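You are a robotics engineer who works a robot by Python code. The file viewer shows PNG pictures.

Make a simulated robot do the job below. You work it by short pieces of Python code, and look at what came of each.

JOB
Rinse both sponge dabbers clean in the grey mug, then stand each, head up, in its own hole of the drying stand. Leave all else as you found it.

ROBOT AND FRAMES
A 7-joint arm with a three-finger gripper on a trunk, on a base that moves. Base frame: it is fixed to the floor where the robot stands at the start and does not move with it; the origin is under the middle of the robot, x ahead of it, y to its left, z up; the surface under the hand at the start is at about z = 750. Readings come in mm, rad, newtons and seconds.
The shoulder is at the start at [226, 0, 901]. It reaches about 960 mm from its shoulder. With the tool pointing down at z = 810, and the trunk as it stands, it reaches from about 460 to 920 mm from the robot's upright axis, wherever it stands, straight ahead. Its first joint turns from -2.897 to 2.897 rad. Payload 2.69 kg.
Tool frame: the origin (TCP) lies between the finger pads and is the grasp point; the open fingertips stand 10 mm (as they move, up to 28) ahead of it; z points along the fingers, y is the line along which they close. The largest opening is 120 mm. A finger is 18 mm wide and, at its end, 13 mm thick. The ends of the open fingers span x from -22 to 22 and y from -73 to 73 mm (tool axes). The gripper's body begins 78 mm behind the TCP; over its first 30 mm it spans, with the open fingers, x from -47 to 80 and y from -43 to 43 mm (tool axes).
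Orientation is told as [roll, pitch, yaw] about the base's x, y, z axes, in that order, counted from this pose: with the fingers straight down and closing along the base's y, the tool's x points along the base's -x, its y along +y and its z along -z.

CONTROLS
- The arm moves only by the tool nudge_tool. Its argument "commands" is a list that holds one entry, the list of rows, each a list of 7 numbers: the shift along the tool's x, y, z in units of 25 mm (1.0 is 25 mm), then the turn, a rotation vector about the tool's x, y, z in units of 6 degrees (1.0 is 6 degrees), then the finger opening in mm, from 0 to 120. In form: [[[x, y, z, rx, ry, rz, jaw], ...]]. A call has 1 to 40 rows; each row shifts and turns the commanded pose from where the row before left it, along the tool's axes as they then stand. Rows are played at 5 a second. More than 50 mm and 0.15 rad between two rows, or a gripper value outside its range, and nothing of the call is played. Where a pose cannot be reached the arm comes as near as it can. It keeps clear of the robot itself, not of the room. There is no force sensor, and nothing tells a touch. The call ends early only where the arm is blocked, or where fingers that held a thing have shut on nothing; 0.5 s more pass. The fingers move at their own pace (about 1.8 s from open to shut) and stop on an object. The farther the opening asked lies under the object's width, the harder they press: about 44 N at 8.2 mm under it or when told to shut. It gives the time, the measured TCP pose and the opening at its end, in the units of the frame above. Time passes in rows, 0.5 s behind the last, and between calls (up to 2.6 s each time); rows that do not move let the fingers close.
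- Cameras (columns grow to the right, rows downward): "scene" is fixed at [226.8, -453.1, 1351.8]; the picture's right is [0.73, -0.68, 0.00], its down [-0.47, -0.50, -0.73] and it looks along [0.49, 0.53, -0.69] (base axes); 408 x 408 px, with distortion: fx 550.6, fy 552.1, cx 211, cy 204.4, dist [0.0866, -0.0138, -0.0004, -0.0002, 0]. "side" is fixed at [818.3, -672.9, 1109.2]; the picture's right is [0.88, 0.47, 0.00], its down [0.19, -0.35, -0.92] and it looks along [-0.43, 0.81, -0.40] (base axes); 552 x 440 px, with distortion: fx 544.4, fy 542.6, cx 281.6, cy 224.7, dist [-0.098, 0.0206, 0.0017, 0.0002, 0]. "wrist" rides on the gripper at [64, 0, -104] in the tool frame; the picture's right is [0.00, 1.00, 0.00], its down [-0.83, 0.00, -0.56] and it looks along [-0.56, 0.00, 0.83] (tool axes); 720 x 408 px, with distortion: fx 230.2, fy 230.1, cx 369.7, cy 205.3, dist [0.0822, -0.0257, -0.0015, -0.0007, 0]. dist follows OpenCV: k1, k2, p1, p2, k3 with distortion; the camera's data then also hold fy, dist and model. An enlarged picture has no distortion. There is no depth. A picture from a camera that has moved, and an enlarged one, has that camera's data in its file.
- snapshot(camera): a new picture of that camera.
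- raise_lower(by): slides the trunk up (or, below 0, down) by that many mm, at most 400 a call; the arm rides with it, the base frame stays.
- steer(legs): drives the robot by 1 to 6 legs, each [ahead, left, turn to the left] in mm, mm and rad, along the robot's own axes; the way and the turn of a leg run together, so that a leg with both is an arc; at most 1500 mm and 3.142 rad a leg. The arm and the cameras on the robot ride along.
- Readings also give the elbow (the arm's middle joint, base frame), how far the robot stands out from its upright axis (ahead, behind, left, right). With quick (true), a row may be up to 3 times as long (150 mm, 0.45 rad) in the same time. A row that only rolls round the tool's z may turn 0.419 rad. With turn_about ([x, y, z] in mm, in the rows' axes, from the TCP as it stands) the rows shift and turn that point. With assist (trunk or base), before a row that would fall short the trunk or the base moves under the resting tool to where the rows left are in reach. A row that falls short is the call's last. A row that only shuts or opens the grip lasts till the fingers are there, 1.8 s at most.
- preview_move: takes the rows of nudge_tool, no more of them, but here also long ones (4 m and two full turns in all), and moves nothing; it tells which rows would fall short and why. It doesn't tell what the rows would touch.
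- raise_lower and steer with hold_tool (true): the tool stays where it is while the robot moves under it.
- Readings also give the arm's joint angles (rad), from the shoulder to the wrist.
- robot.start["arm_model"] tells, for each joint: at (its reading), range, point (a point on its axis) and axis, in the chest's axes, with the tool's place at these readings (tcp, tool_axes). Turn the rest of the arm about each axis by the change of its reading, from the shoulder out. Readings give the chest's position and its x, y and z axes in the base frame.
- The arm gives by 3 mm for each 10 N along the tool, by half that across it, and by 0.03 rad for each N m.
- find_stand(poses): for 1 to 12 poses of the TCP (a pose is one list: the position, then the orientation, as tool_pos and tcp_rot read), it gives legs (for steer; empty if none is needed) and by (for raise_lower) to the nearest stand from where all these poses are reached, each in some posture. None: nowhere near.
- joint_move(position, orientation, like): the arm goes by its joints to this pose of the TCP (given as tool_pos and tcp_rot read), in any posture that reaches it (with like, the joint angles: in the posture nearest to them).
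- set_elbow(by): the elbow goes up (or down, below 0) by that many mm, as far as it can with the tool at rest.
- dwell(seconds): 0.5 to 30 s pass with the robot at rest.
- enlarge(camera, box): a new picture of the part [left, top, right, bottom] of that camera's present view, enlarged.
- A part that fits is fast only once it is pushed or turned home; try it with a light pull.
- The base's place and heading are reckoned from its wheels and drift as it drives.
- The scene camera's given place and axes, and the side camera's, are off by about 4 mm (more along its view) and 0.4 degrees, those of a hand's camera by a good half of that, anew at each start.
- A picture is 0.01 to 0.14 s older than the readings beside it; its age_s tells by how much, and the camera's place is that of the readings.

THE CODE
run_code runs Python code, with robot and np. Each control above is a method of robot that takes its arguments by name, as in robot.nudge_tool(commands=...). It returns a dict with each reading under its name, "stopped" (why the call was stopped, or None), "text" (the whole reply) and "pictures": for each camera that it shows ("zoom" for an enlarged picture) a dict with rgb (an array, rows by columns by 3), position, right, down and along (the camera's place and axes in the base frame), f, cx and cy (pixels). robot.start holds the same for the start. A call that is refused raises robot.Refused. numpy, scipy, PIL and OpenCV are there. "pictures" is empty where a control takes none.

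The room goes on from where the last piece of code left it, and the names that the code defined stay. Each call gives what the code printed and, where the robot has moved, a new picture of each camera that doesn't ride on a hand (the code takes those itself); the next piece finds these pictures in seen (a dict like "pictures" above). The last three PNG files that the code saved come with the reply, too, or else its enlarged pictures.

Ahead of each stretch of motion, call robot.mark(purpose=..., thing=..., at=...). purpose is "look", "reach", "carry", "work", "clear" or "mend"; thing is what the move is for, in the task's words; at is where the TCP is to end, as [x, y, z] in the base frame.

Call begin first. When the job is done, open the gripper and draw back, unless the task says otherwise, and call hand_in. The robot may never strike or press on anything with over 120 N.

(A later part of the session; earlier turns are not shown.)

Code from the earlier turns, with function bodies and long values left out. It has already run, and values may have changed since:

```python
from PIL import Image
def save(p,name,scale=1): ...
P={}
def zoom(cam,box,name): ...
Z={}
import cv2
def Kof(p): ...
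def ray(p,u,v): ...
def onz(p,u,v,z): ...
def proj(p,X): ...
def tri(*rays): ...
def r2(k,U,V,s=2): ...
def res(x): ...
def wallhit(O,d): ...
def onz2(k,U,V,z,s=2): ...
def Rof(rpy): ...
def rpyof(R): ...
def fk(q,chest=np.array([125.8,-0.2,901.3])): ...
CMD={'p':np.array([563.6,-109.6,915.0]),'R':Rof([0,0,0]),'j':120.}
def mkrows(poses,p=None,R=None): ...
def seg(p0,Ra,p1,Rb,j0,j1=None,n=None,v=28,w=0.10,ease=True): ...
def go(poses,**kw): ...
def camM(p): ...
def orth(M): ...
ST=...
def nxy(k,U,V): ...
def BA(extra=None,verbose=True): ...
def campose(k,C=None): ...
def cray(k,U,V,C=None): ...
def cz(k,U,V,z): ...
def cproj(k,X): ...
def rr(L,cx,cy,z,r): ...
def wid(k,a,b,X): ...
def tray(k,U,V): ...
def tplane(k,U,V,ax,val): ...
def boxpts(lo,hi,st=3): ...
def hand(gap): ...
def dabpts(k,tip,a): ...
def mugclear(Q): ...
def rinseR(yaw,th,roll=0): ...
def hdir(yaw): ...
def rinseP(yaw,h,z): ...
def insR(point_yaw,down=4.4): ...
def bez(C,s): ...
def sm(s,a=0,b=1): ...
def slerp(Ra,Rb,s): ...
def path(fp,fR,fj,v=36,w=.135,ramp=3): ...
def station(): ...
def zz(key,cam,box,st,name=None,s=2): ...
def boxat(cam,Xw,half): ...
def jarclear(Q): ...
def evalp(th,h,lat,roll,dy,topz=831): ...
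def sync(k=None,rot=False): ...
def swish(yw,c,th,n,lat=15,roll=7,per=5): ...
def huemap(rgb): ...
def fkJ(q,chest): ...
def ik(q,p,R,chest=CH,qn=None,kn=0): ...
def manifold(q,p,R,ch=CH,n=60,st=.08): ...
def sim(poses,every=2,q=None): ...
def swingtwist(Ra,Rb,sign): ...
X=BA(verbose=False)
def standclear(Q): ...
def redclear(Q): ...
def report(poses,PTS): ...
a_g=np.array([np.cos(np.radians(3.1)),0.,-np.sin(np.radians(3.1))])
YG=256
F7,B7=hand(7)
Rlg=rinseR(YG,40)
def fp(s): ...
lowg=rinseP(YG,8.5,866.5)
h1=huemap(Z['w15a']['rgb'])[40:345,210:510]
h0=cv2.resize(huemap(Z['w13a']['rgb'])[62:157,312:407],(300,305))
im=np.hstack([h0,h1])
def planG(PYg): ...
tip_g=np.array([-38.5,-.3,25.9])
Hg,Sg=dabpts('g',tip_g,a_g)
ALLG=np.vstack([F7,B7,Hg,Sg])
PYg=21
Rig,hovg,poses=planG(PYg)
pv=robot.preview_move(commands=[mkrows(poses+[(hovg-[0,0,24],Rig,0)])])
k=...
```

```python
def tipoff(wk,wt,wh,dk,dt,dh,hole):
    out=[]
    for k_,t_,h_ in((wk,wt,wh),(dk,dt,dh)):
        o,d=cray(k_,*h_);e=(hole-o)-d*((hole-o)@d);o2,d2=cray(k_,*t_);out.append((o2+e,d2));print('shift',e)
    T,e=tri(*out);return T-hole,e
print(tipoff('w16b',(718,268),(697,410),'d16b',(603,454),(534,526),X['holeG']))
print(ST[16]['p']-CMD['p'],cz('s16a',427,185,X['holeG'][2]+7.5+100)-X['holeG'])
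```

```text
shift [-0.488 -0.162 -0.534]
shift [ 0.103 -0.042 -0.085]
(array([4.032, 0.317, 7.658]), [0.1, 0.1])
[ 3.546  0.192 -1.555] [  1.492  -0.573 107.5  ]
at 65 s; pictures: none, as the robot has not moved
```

```python
p0=CMD['p'].copy();d=np.array([-1.4,-.3,-4.])
r=go([(p0+d*s,Rig,0) for s in(.5,1)]);k=station()
zz('w17b','wrist',[310,200,430,268],k,'z1.png');zz('d17b','side',boxat('side',X['holeG']+[0,0,8],32),k,'z2.png')
```

```text
t: 66.0
tool_pos: [760.0, -137.9, 835.6]
tcp_rot: [0.038, 1.52, -2.737]
finger_gap: 6.9
joint angles: [-0.349, 2.021, 1.997, 2.204, 2.641, 1.951, -2.244]
elbow: [546.1, 85.1, 1044.5]
joints allow a turn about the tool's z of: [5.236, -0.873]
trunk travel left (down, up): [-478.0, 135.0]
robot x, y, heading: [0.4, 0.7, -0.005]
stands out: [792.0, 306.0, 306.0, 306.0]
chest position: [125.1, -0.1, 900.2]
chest axes: [[1.0, 0.0, 0.0], [0.0, 1.0, 0.0001], [0.0, -0.0001, 1.0]]
cmd [ 758.241 -136.305  836.35 ] [-0.     1.517 -2.775]
station 17 [ 759.757 -136.762  835.35 ] [ 0.031  1.519 -2.744]
at 66 s; pictures: scene, side, z1.png, z2.png
```

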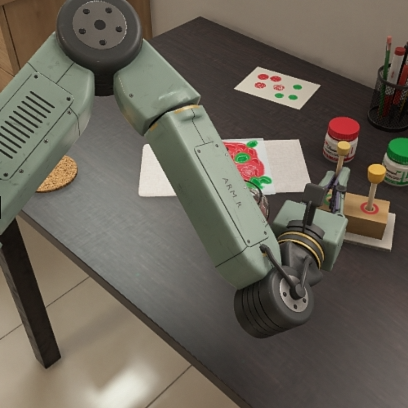

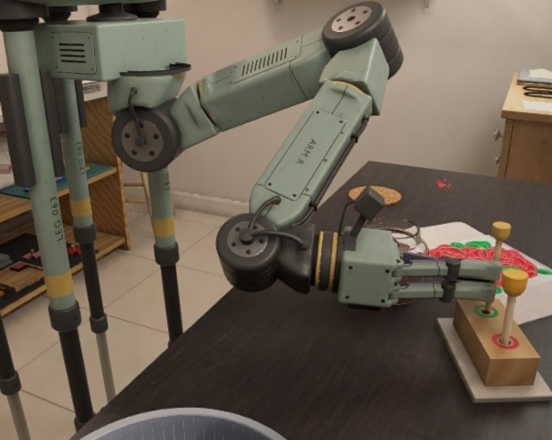

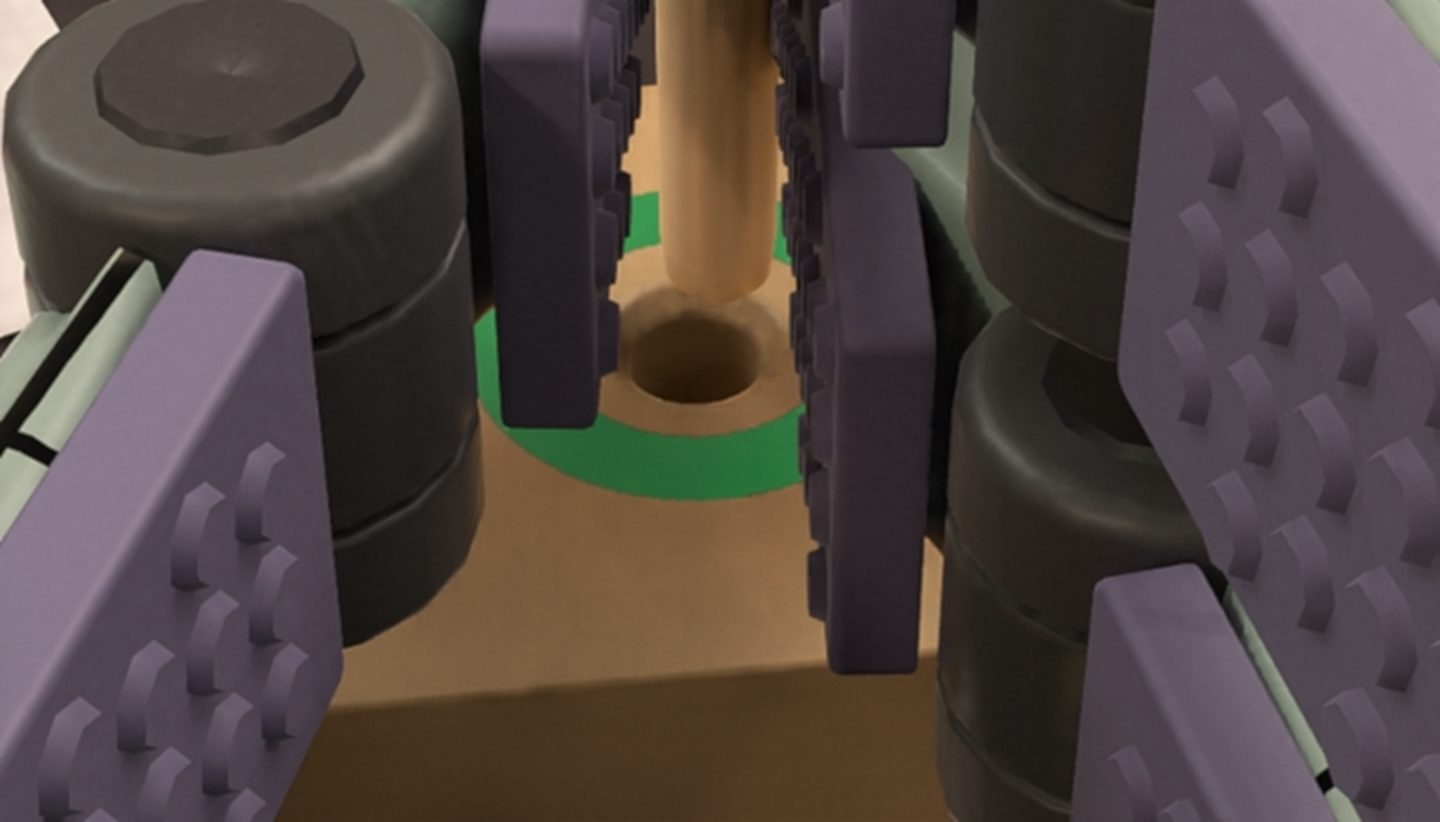

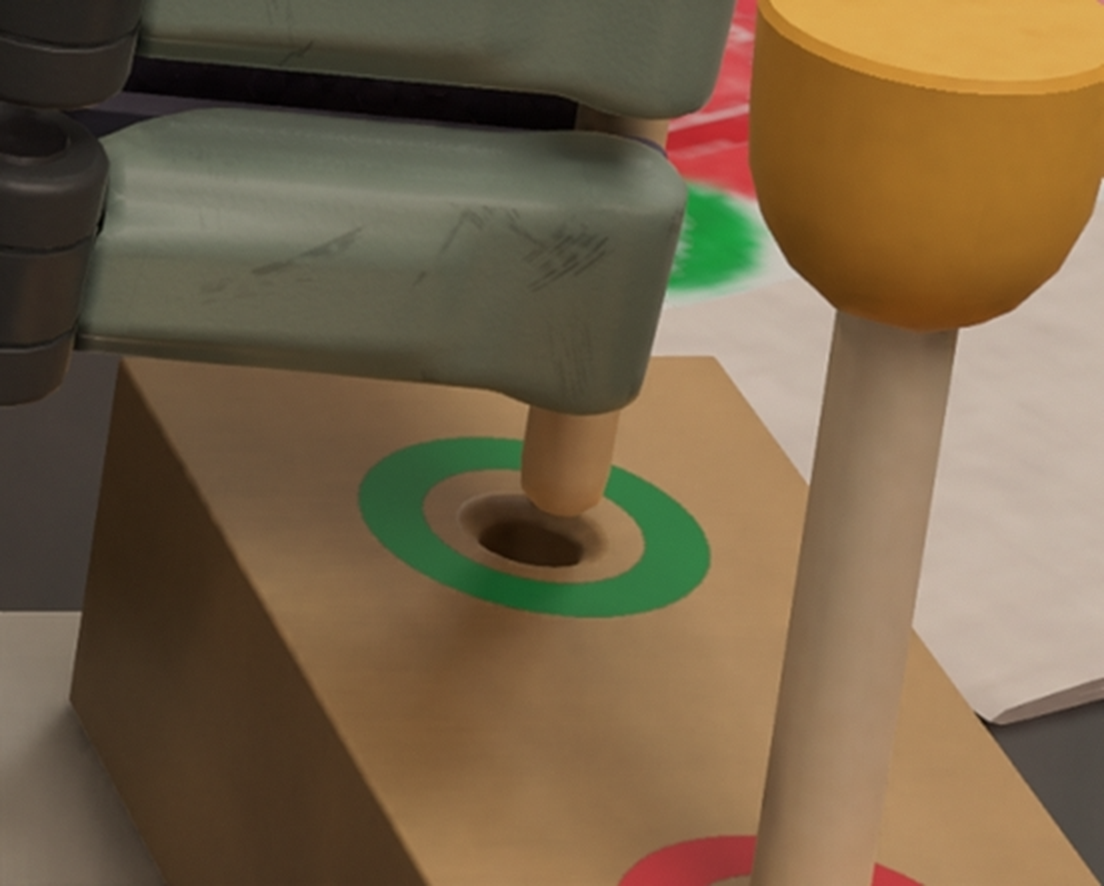

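```python
off,e=tipoff('w17b',(718,268),(693,337),'d17b',(563,492),(534,526),X['holeG']);print(off,e)
p0=CMD['p'].copy();d=np.array([-.7*off[0],-.9*off[1],-3.5])
r=go([(p0+d*[1,1,.4],Rig,0),(p0+d,Rig,0)]);k=station()
zz('w18b','wrist',[310,200,430,268],k,'z1.png');zz('d18b','side',boxat('side',X['holeG']+[0,0,8],32),k,'z2.png')
```

```text
shift [ 0.163 -0.623 -0.086]
shift [ 0.103 -0.042 -0.085]
[ 1.741 -0.876  4.185] [0.0, 0.0]
t: 66.7
tool_pos: [760.0, -135.8, 832.8]
tcp_rot: [0.038, 1.52, -2.737]
finger_gap: 6.9
joint angles: [-0.347, 2.016, 2.004, 2.206, 2.646, 1.955, -2.25]
elbow: [548.1, 81.9, 1040.3]
joints allow a turn about the tool's z of: [5.411, -0.873]
trunk travel left (down, up): [-478.0, 135.0]
robot x, y, heading: [0.4, 0.7, -0.005]
stands out: [791.0, 306.0, 306.0, 306.0]
chest position: [125.1, -0.1, 900.2]
chest axes: [[1.0, 0.0, 0.0], [0.0, 1.0, 0.0], [0.0, 0.0, 1.0]]
cmd [ 757.022 -135.517  832.85 ] [-0.     1.517 -2.775]
station 18 [ 760.04  -136.009  832.169] [ 0.041  1.519 -2.734]
at 67 s; pictures: scene, side, z1.png, z2.png
```

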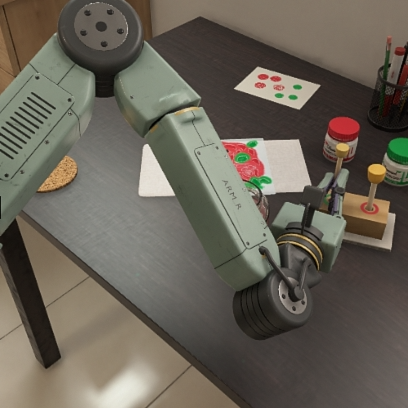

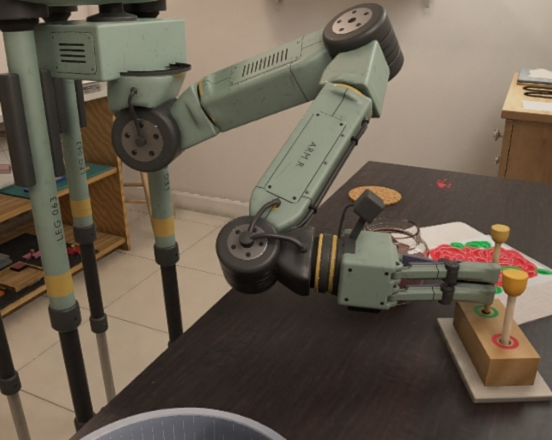

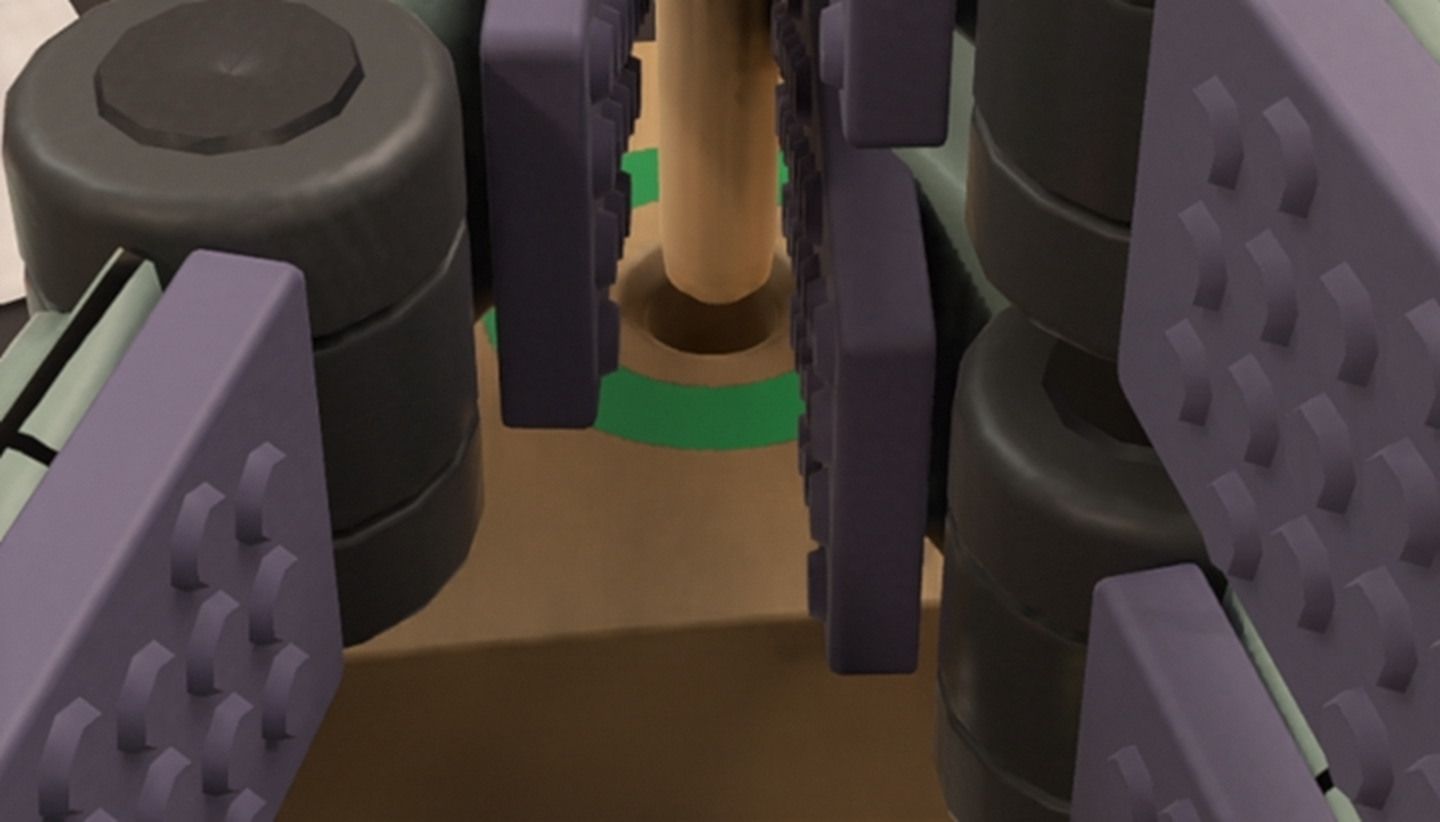

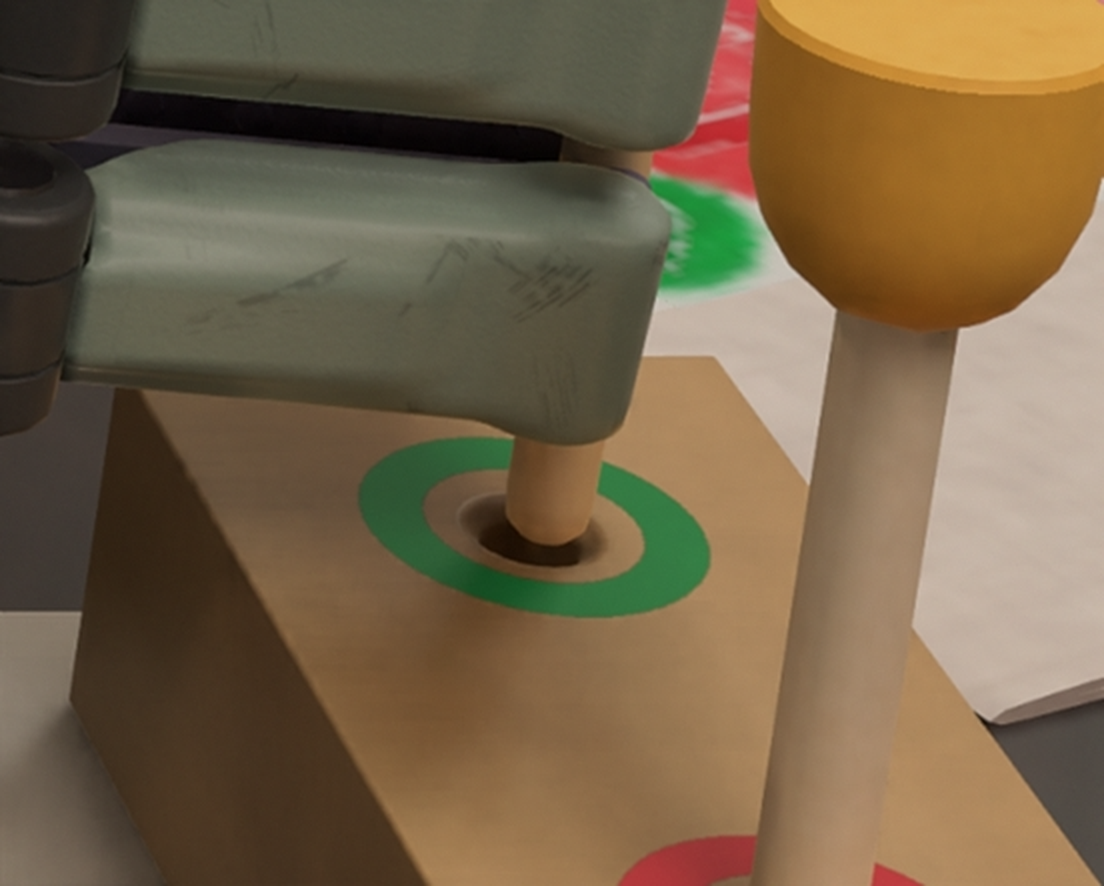

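```python
print(tipoff('w18b',(718,268),(713,290),'d18b',(547,521),(534,526),X['holeG']))
p0=CMD['p'].copy();d=np.array([-.2,-.1,-14.8])
r=go([(p0+d*s,Rig,0) for s in(.15,.35,.6,.85,1)]);k=station()
zz('w19b','wrist',[310,185,430,253],k,'z1.png');zz('d19a','side',boxat('side',X['holeG']+[0,0,40],70),k,'z2.png')
```

```text
shift [-0.49  -0.251 -0.622]
shift [ 0.103 -0.042 -0.085]
(array([0.932, 0.033, 0.8  ]), [0.1, 0.1])
t: 68.0
tool_pos: [757.3, -136.0, 817.8]
tcp_rot: [0.049, 1.518, -2.728]
finger_gap: 6.9
joint angles: [-0.332, 1.986, 2.035, 2.201, 2.669, 1.969, -2.267]
elbow: [553.4, 79.7, 1028.4]
joints allow a turn about the tool's z of: [5.411, -0.873]
trunk travel left (down, up): [-478.0, 135.0]
robot x, y, heading: [0.4, 0.7, -0.005]
stands out: [790.0, 306.0, 306.0, 306.0]
chest position: [125.1, -0.1, 900.2]
chest axes: [[1.0, 0.0, 0.0], [0.0, 1.0, 0.0], [0.0, 0.0, 1.0]]
cmd [ 756.822 -135.617  818.05 ] [-0.     1.517 -2.775]
station 19 [ 758.075 -136.304  816.951] [ 0.052  1.518 -2.723]
at 68 s; pictures: scene, side, z1.png, z2.png
```

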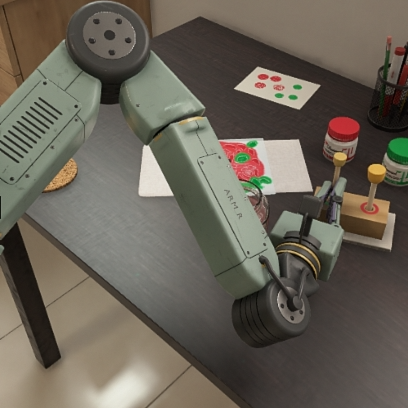

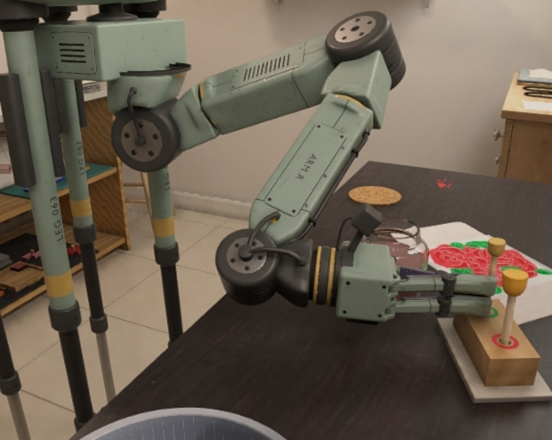

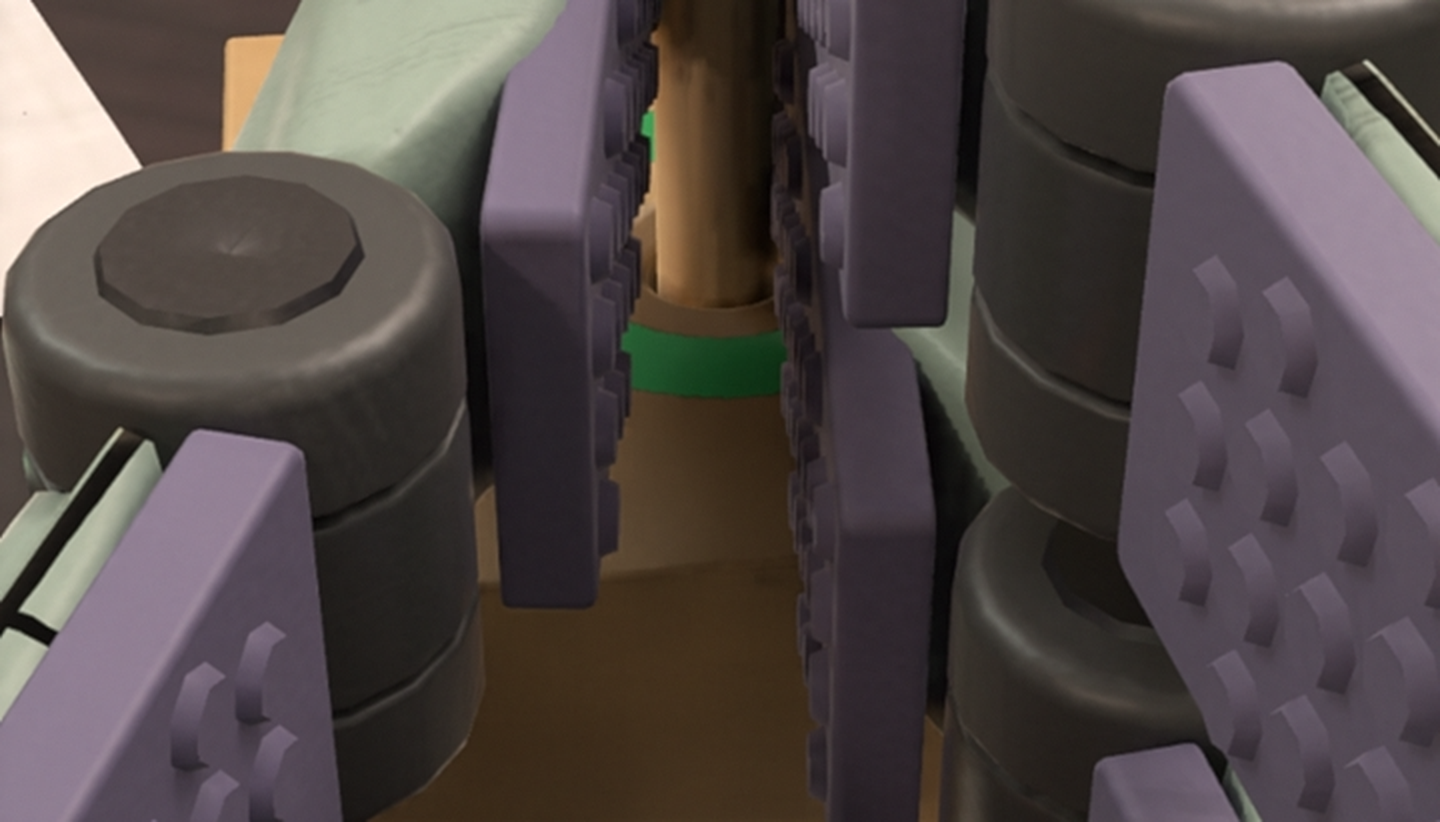

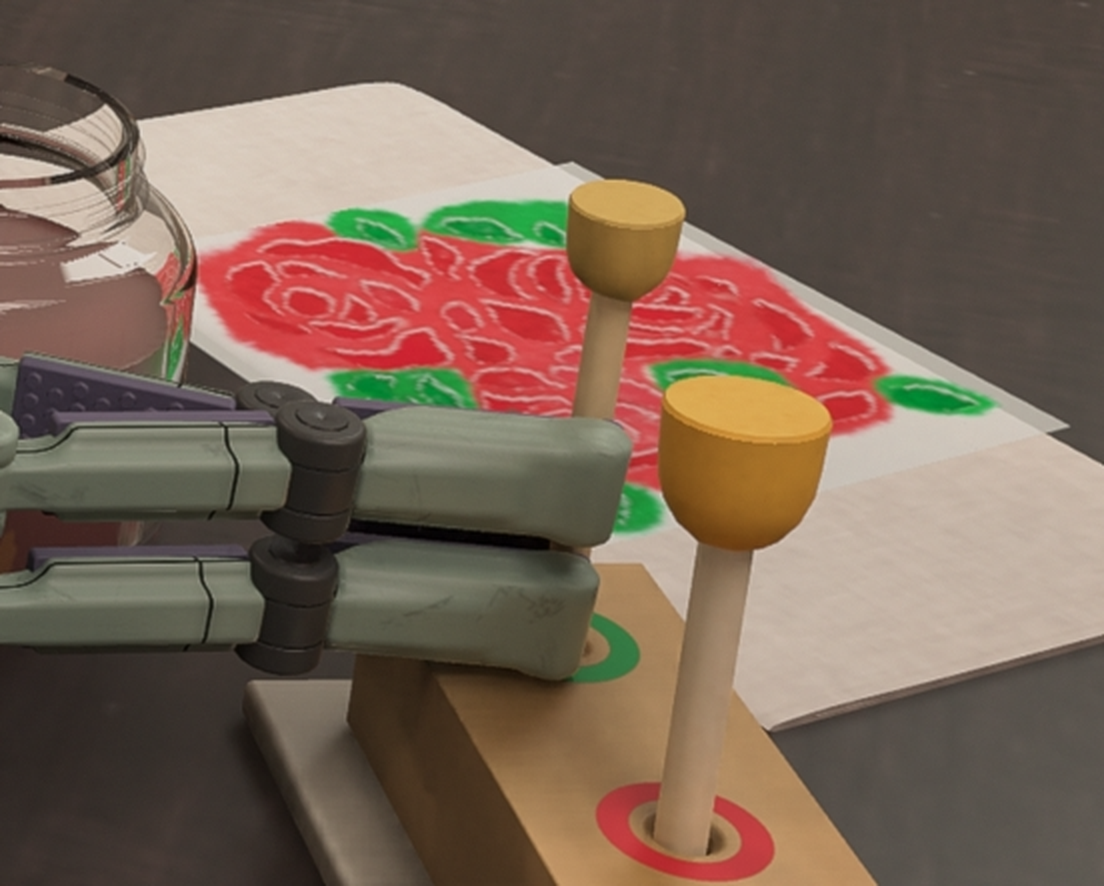

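```python
p0=CMD['p'].copy();pe=np.array([668.,-172,925]);Re=insR(14,32)
poses=path(lambda s:bez([p0,p0-50*hdir(PYg)+[0,0,12],pe+[8,2,-50],pe],s),lambda s:slerp(Rig,Re,sm(s,.08,1)),lambda s:24+96*sm(s,.5,.9),v=22,w=.1)
full=[(p0,Rig,24)]+poses
A=np.array([[jarclear(Q),standclear(Q),redclear(Q)] for Q in(np.vstack(hand(j))@R.T+p for p,R,j in full)]);print(np.round(A.T))
pv=robot.preview_move(commands=[mkrows(full)]);print(pv['text']);sim(full,3)
if pv['text'].startswith('every') and A[:,0].min()>15 and A[:,2].min()>8:
    robot.mark(purpose='clear',thing='green sponge dabber',at=[float(x) for x in pe])
    r=go(full);k=station();save(ST[k]['w'],'wrist.png',2)
    zz('d20a','side',boxat('side',X['holeG']+[10,-20,30],75),k,'z2.png');zz('s20a','scene',boxat('scene',X['holeG']+[10,-20,30],58),k,'z3.png')
```

```text
[[ 23.  24.  28.  32.  32.  36.  38.  32.  53.  66.  73.]
 [  3.   4.   9.  22.  42.  60.  77. 100. 132. 145. 151.]
 [ 15.  16.  22.  34.  47.  57.  66.  83. 112. 122. 127.]]
every row is in reach
0 [ 757. -136.  818.] [-0.33  1.99  2.03  2.2   2.67  1.97 -2.26] 0.0 elb [ 552.   80. 1032.] wr [ 537. -220.  831.]
3 [ 723. -149.  834.] [-0.33  2.03  1.94  2.28  2.55  2.01 -2.27] 0.0 elb [ 547.   75. 1048.] wr [ 503. -230.  859.]
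6 [ 688. -164.  871.] [-0.47  2.07  1.6   2.34  2.23  1.88 -2.12] 0.0 elb [ 523.  112. 1073.] wr [ 478. -227.  956.]
9 [ 669. -172.  918.] [-0.57  2.08  1.33  2.29  1.97  1.82 -1.94] 0.0 elb [ 505.  138. 1083.] wr [ 475. -220. 1043.]
10 [ 668. -172.  925.] [-0.57  2.08  1.31  2.28  1.95  1.83 -1.92] 0.0 elb [ 503.  139. 1085.] wr [ 474. -220. 1050.]
t: 71.1
tool_pos: [669.5, -171.6, 925.4]
tcp_rot: [-0.002, 1.012, -2.902]
finger_gap: 120.2
joint angles: [-0.567, 2.068, 1.304, 2.281, 1.965, 1.841, -1.915]
elbow: [506.2, 136.8, 1084.4]
joints allow a turn about the tool's z of: [4.887, -1.047]
trunk travel left (down, up): [-478.0, 135.0]
robot x, y, heading: [0.4, 0.7, -0.005]
stands out: [706.0, 306.0, 306.0, 306.0]
chest position: [125.3, -0.2, 901.0]
chest axes: [[1.0, 0.0, 0.0001], [0.0, 1.0, 0.0], [-0.0001, 0.0, 1.0]]
cmd [ 668. -172.  925.] [ 0.     1.012 -2.897]
station 20 [ 668.931 -172.12   924.699] [-0.002  1.013 -2.902]
at 73 s; pictures: scene, side, wrist.png, z2.png, z3.png
```

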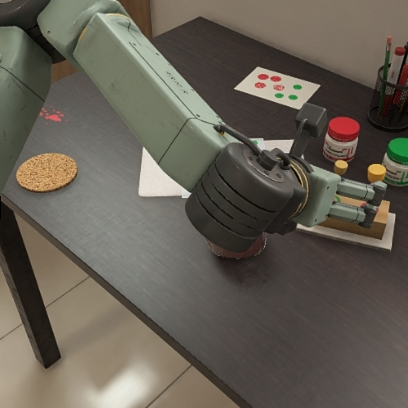

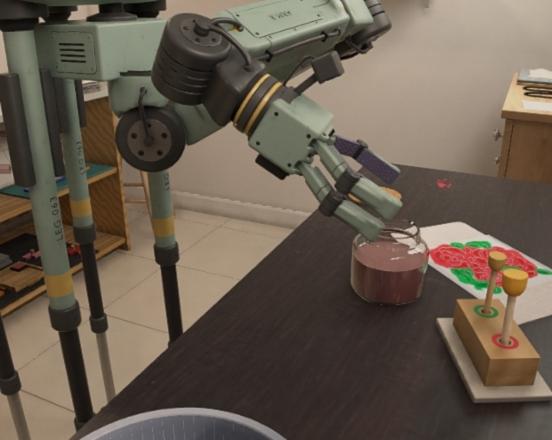

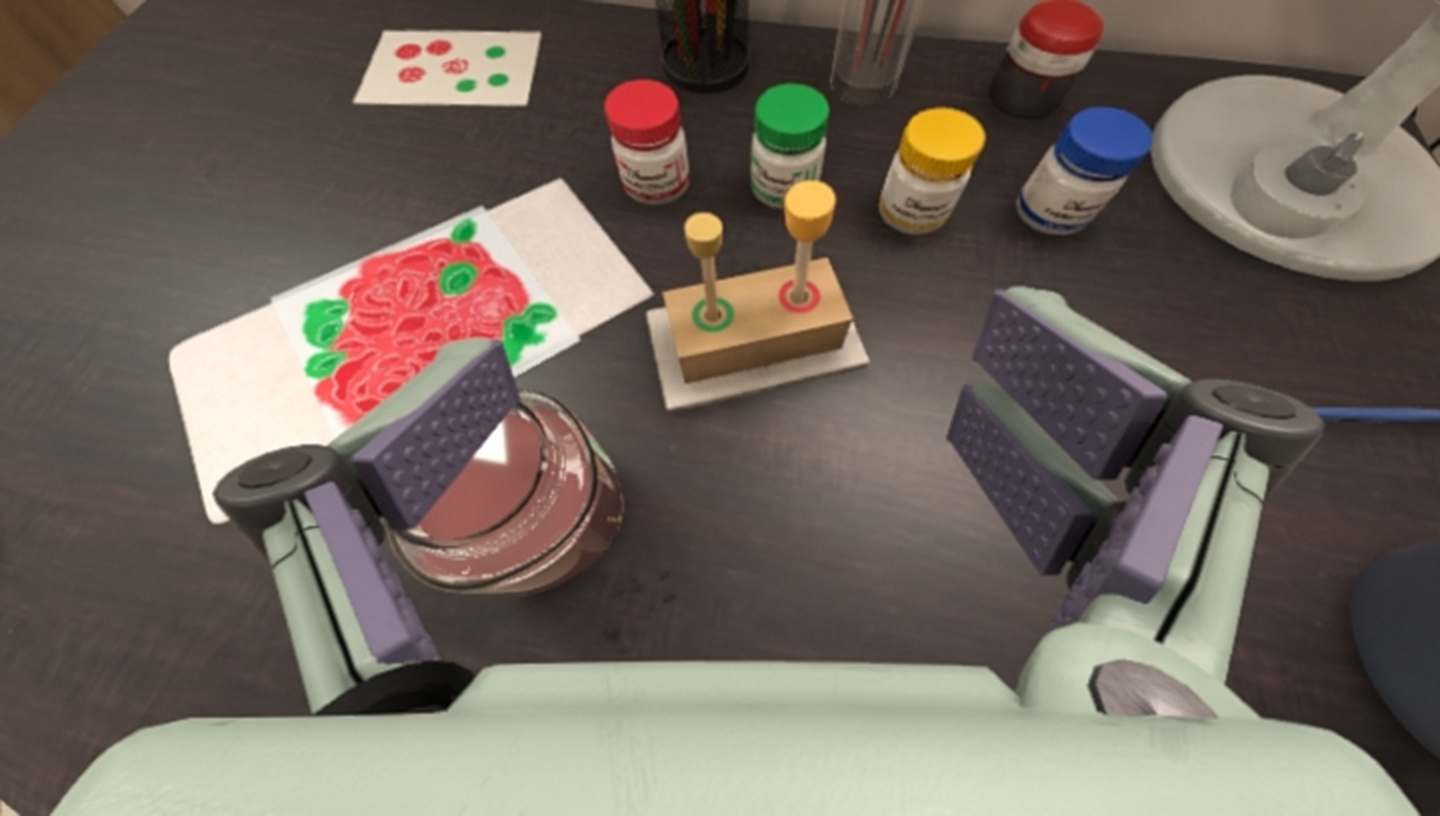

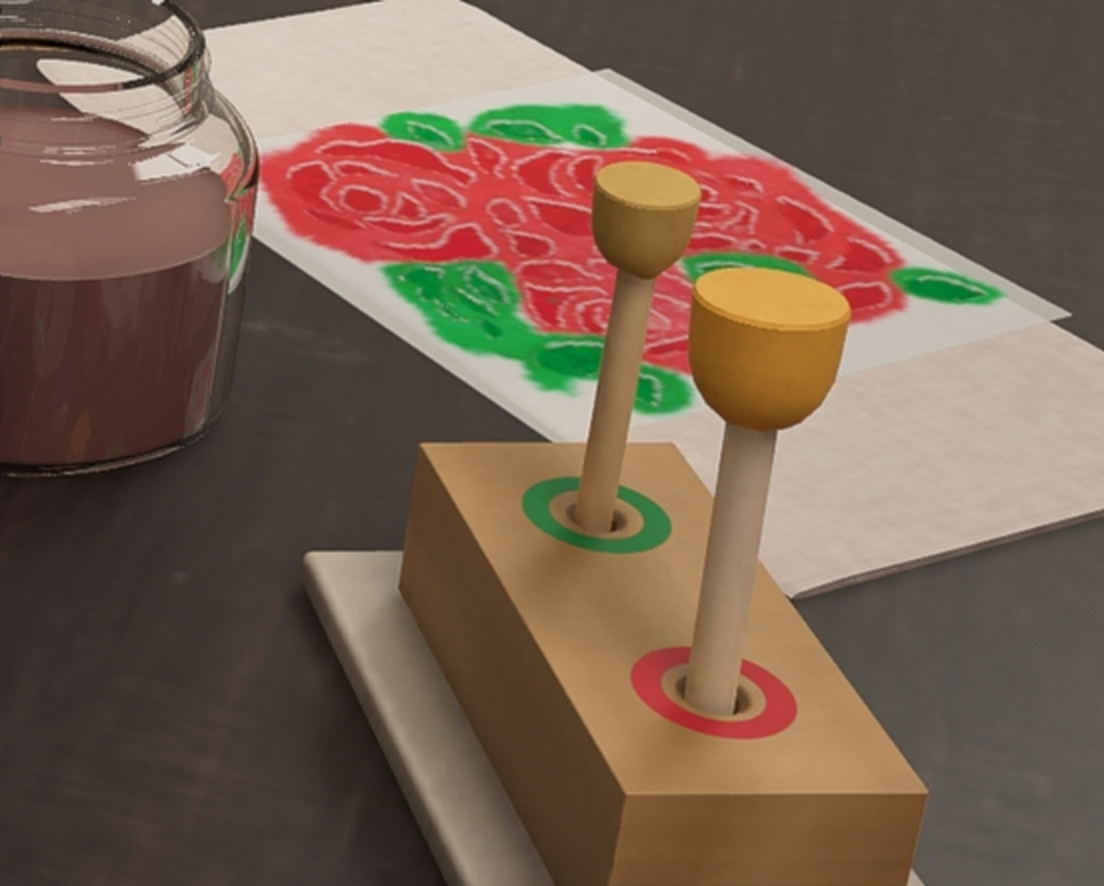

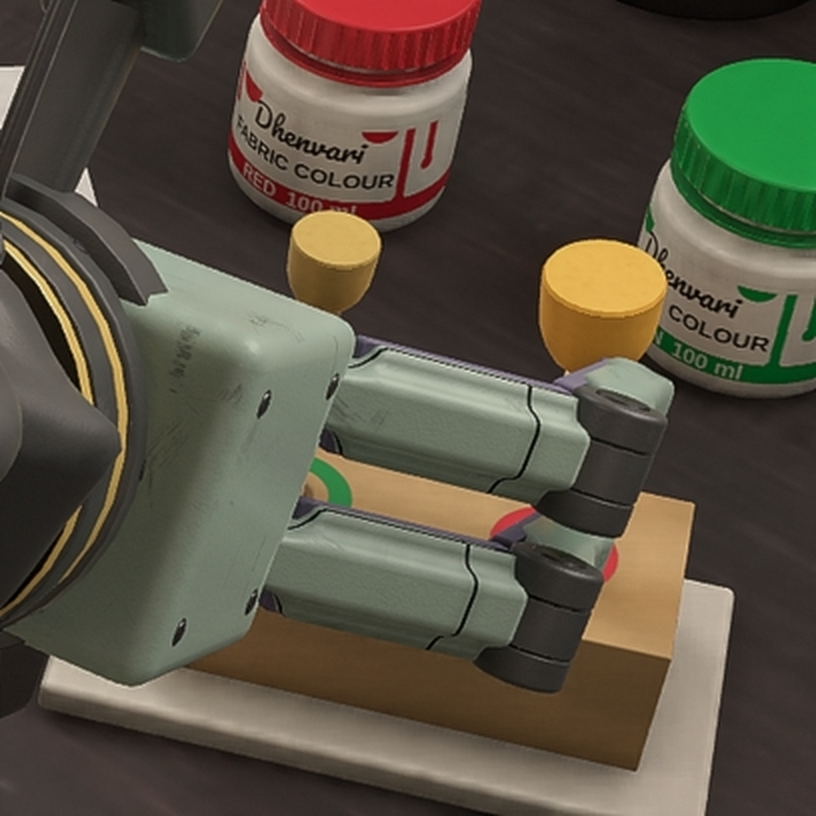

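```python
GF,e=tri(cray('d20a',647,185),cray('s20a',336,238));print('green',GF-X['holeG'],e,'depth',100-np.linalg.norm(GF-X['holeG']))
RF2,e=tri(cray('d20a',771,297),cray('s20a',604,277));print('red',RF2-X['holeR'],e)
zz('w20a','wrist',[325,80,435,140],20,'z1.png')
h=huemap(Z['w20a']['rgb']);cv2.imwrite('hue.png',cv2.resize(cv2.applyColorMap(np.clip((h-.45)/.35*255,0,255).astype(np.uint8),cv2.COLORMAP_JET),None,fx=2,fy=2))
now=robot.snapshot(camera='side')['pictures']['side']['rgb'];Image.fromarray(np.hstack([P['side']['rgb'],now])).save('cmp.png')
```

```text
green [-1.089  0.399 69.386] [0.7, 0.7] depth 30.604430285299983
red [-3.282  3.247 74.41 ] [0.1, 0.1]
at 73 s; pictures: z1.png, hue.png, cmp.png
```

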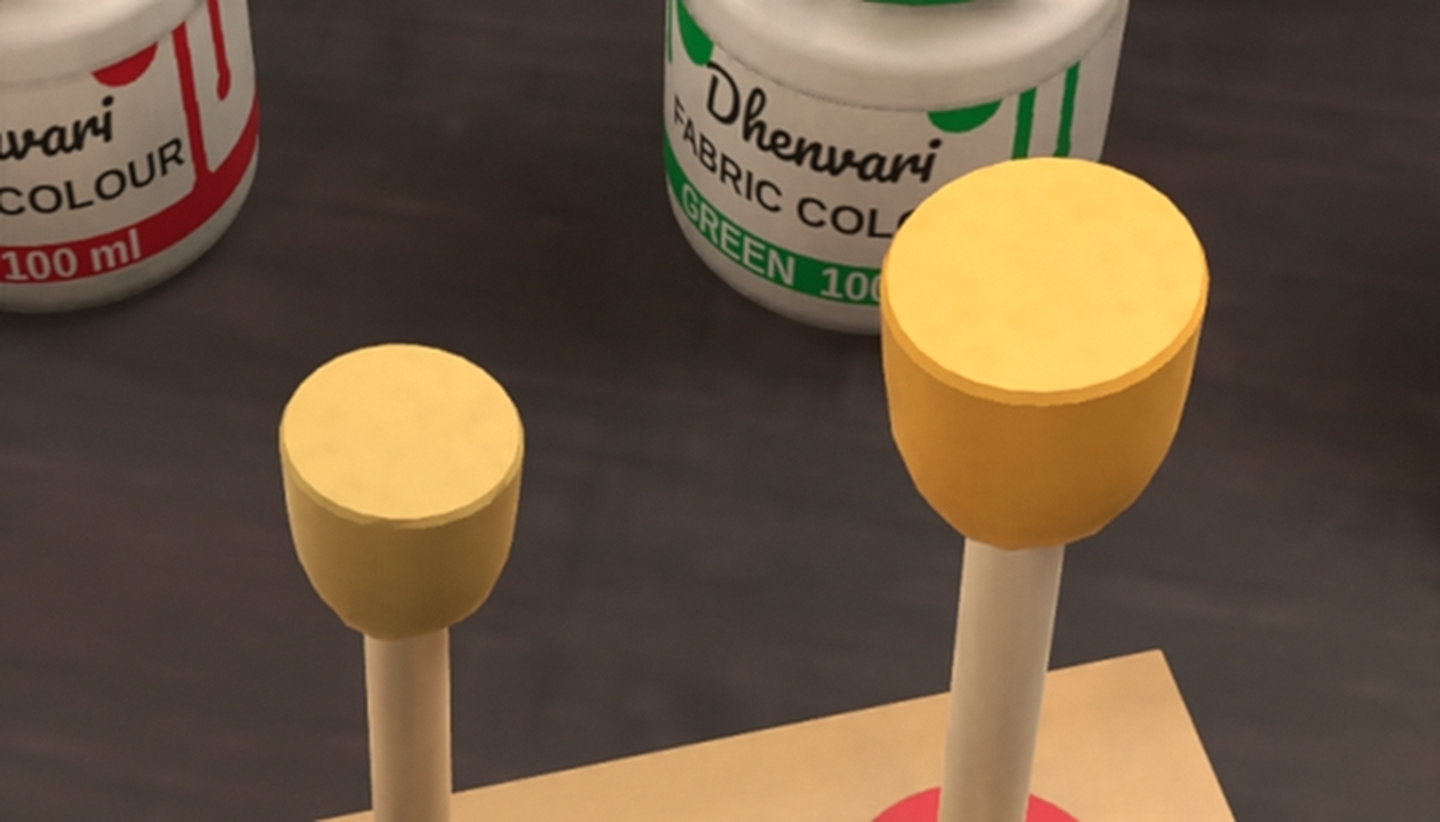

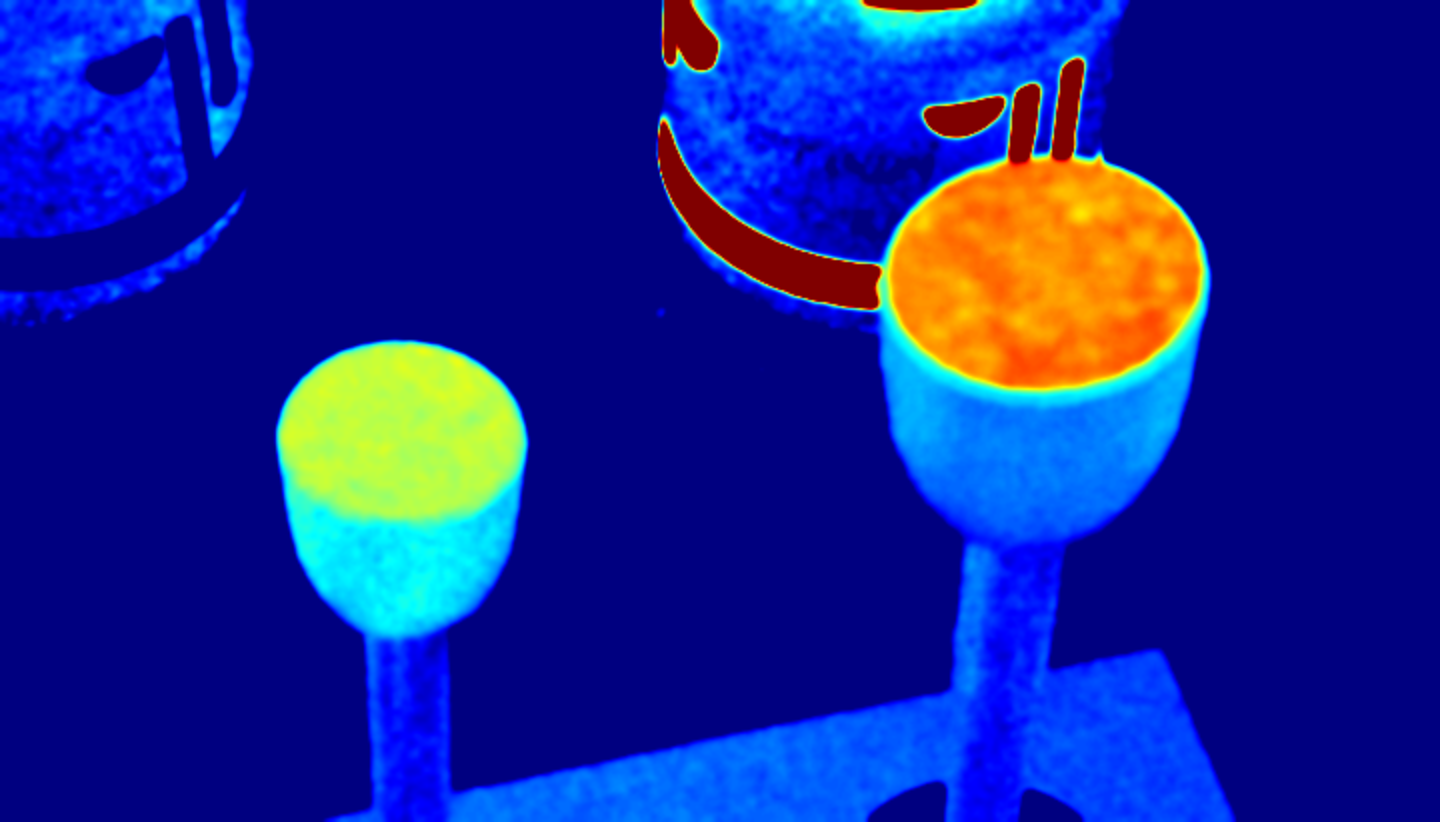

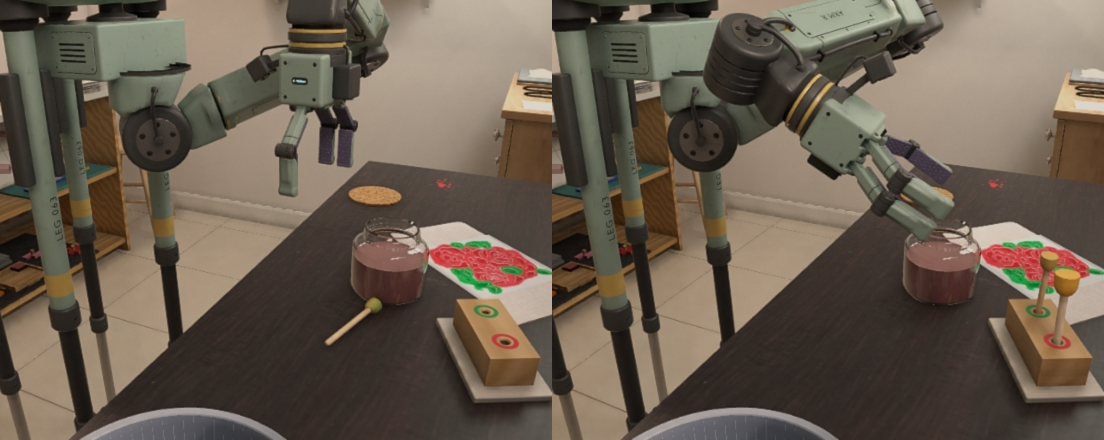

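Request:
hand_in()

```text
Handed in.
```

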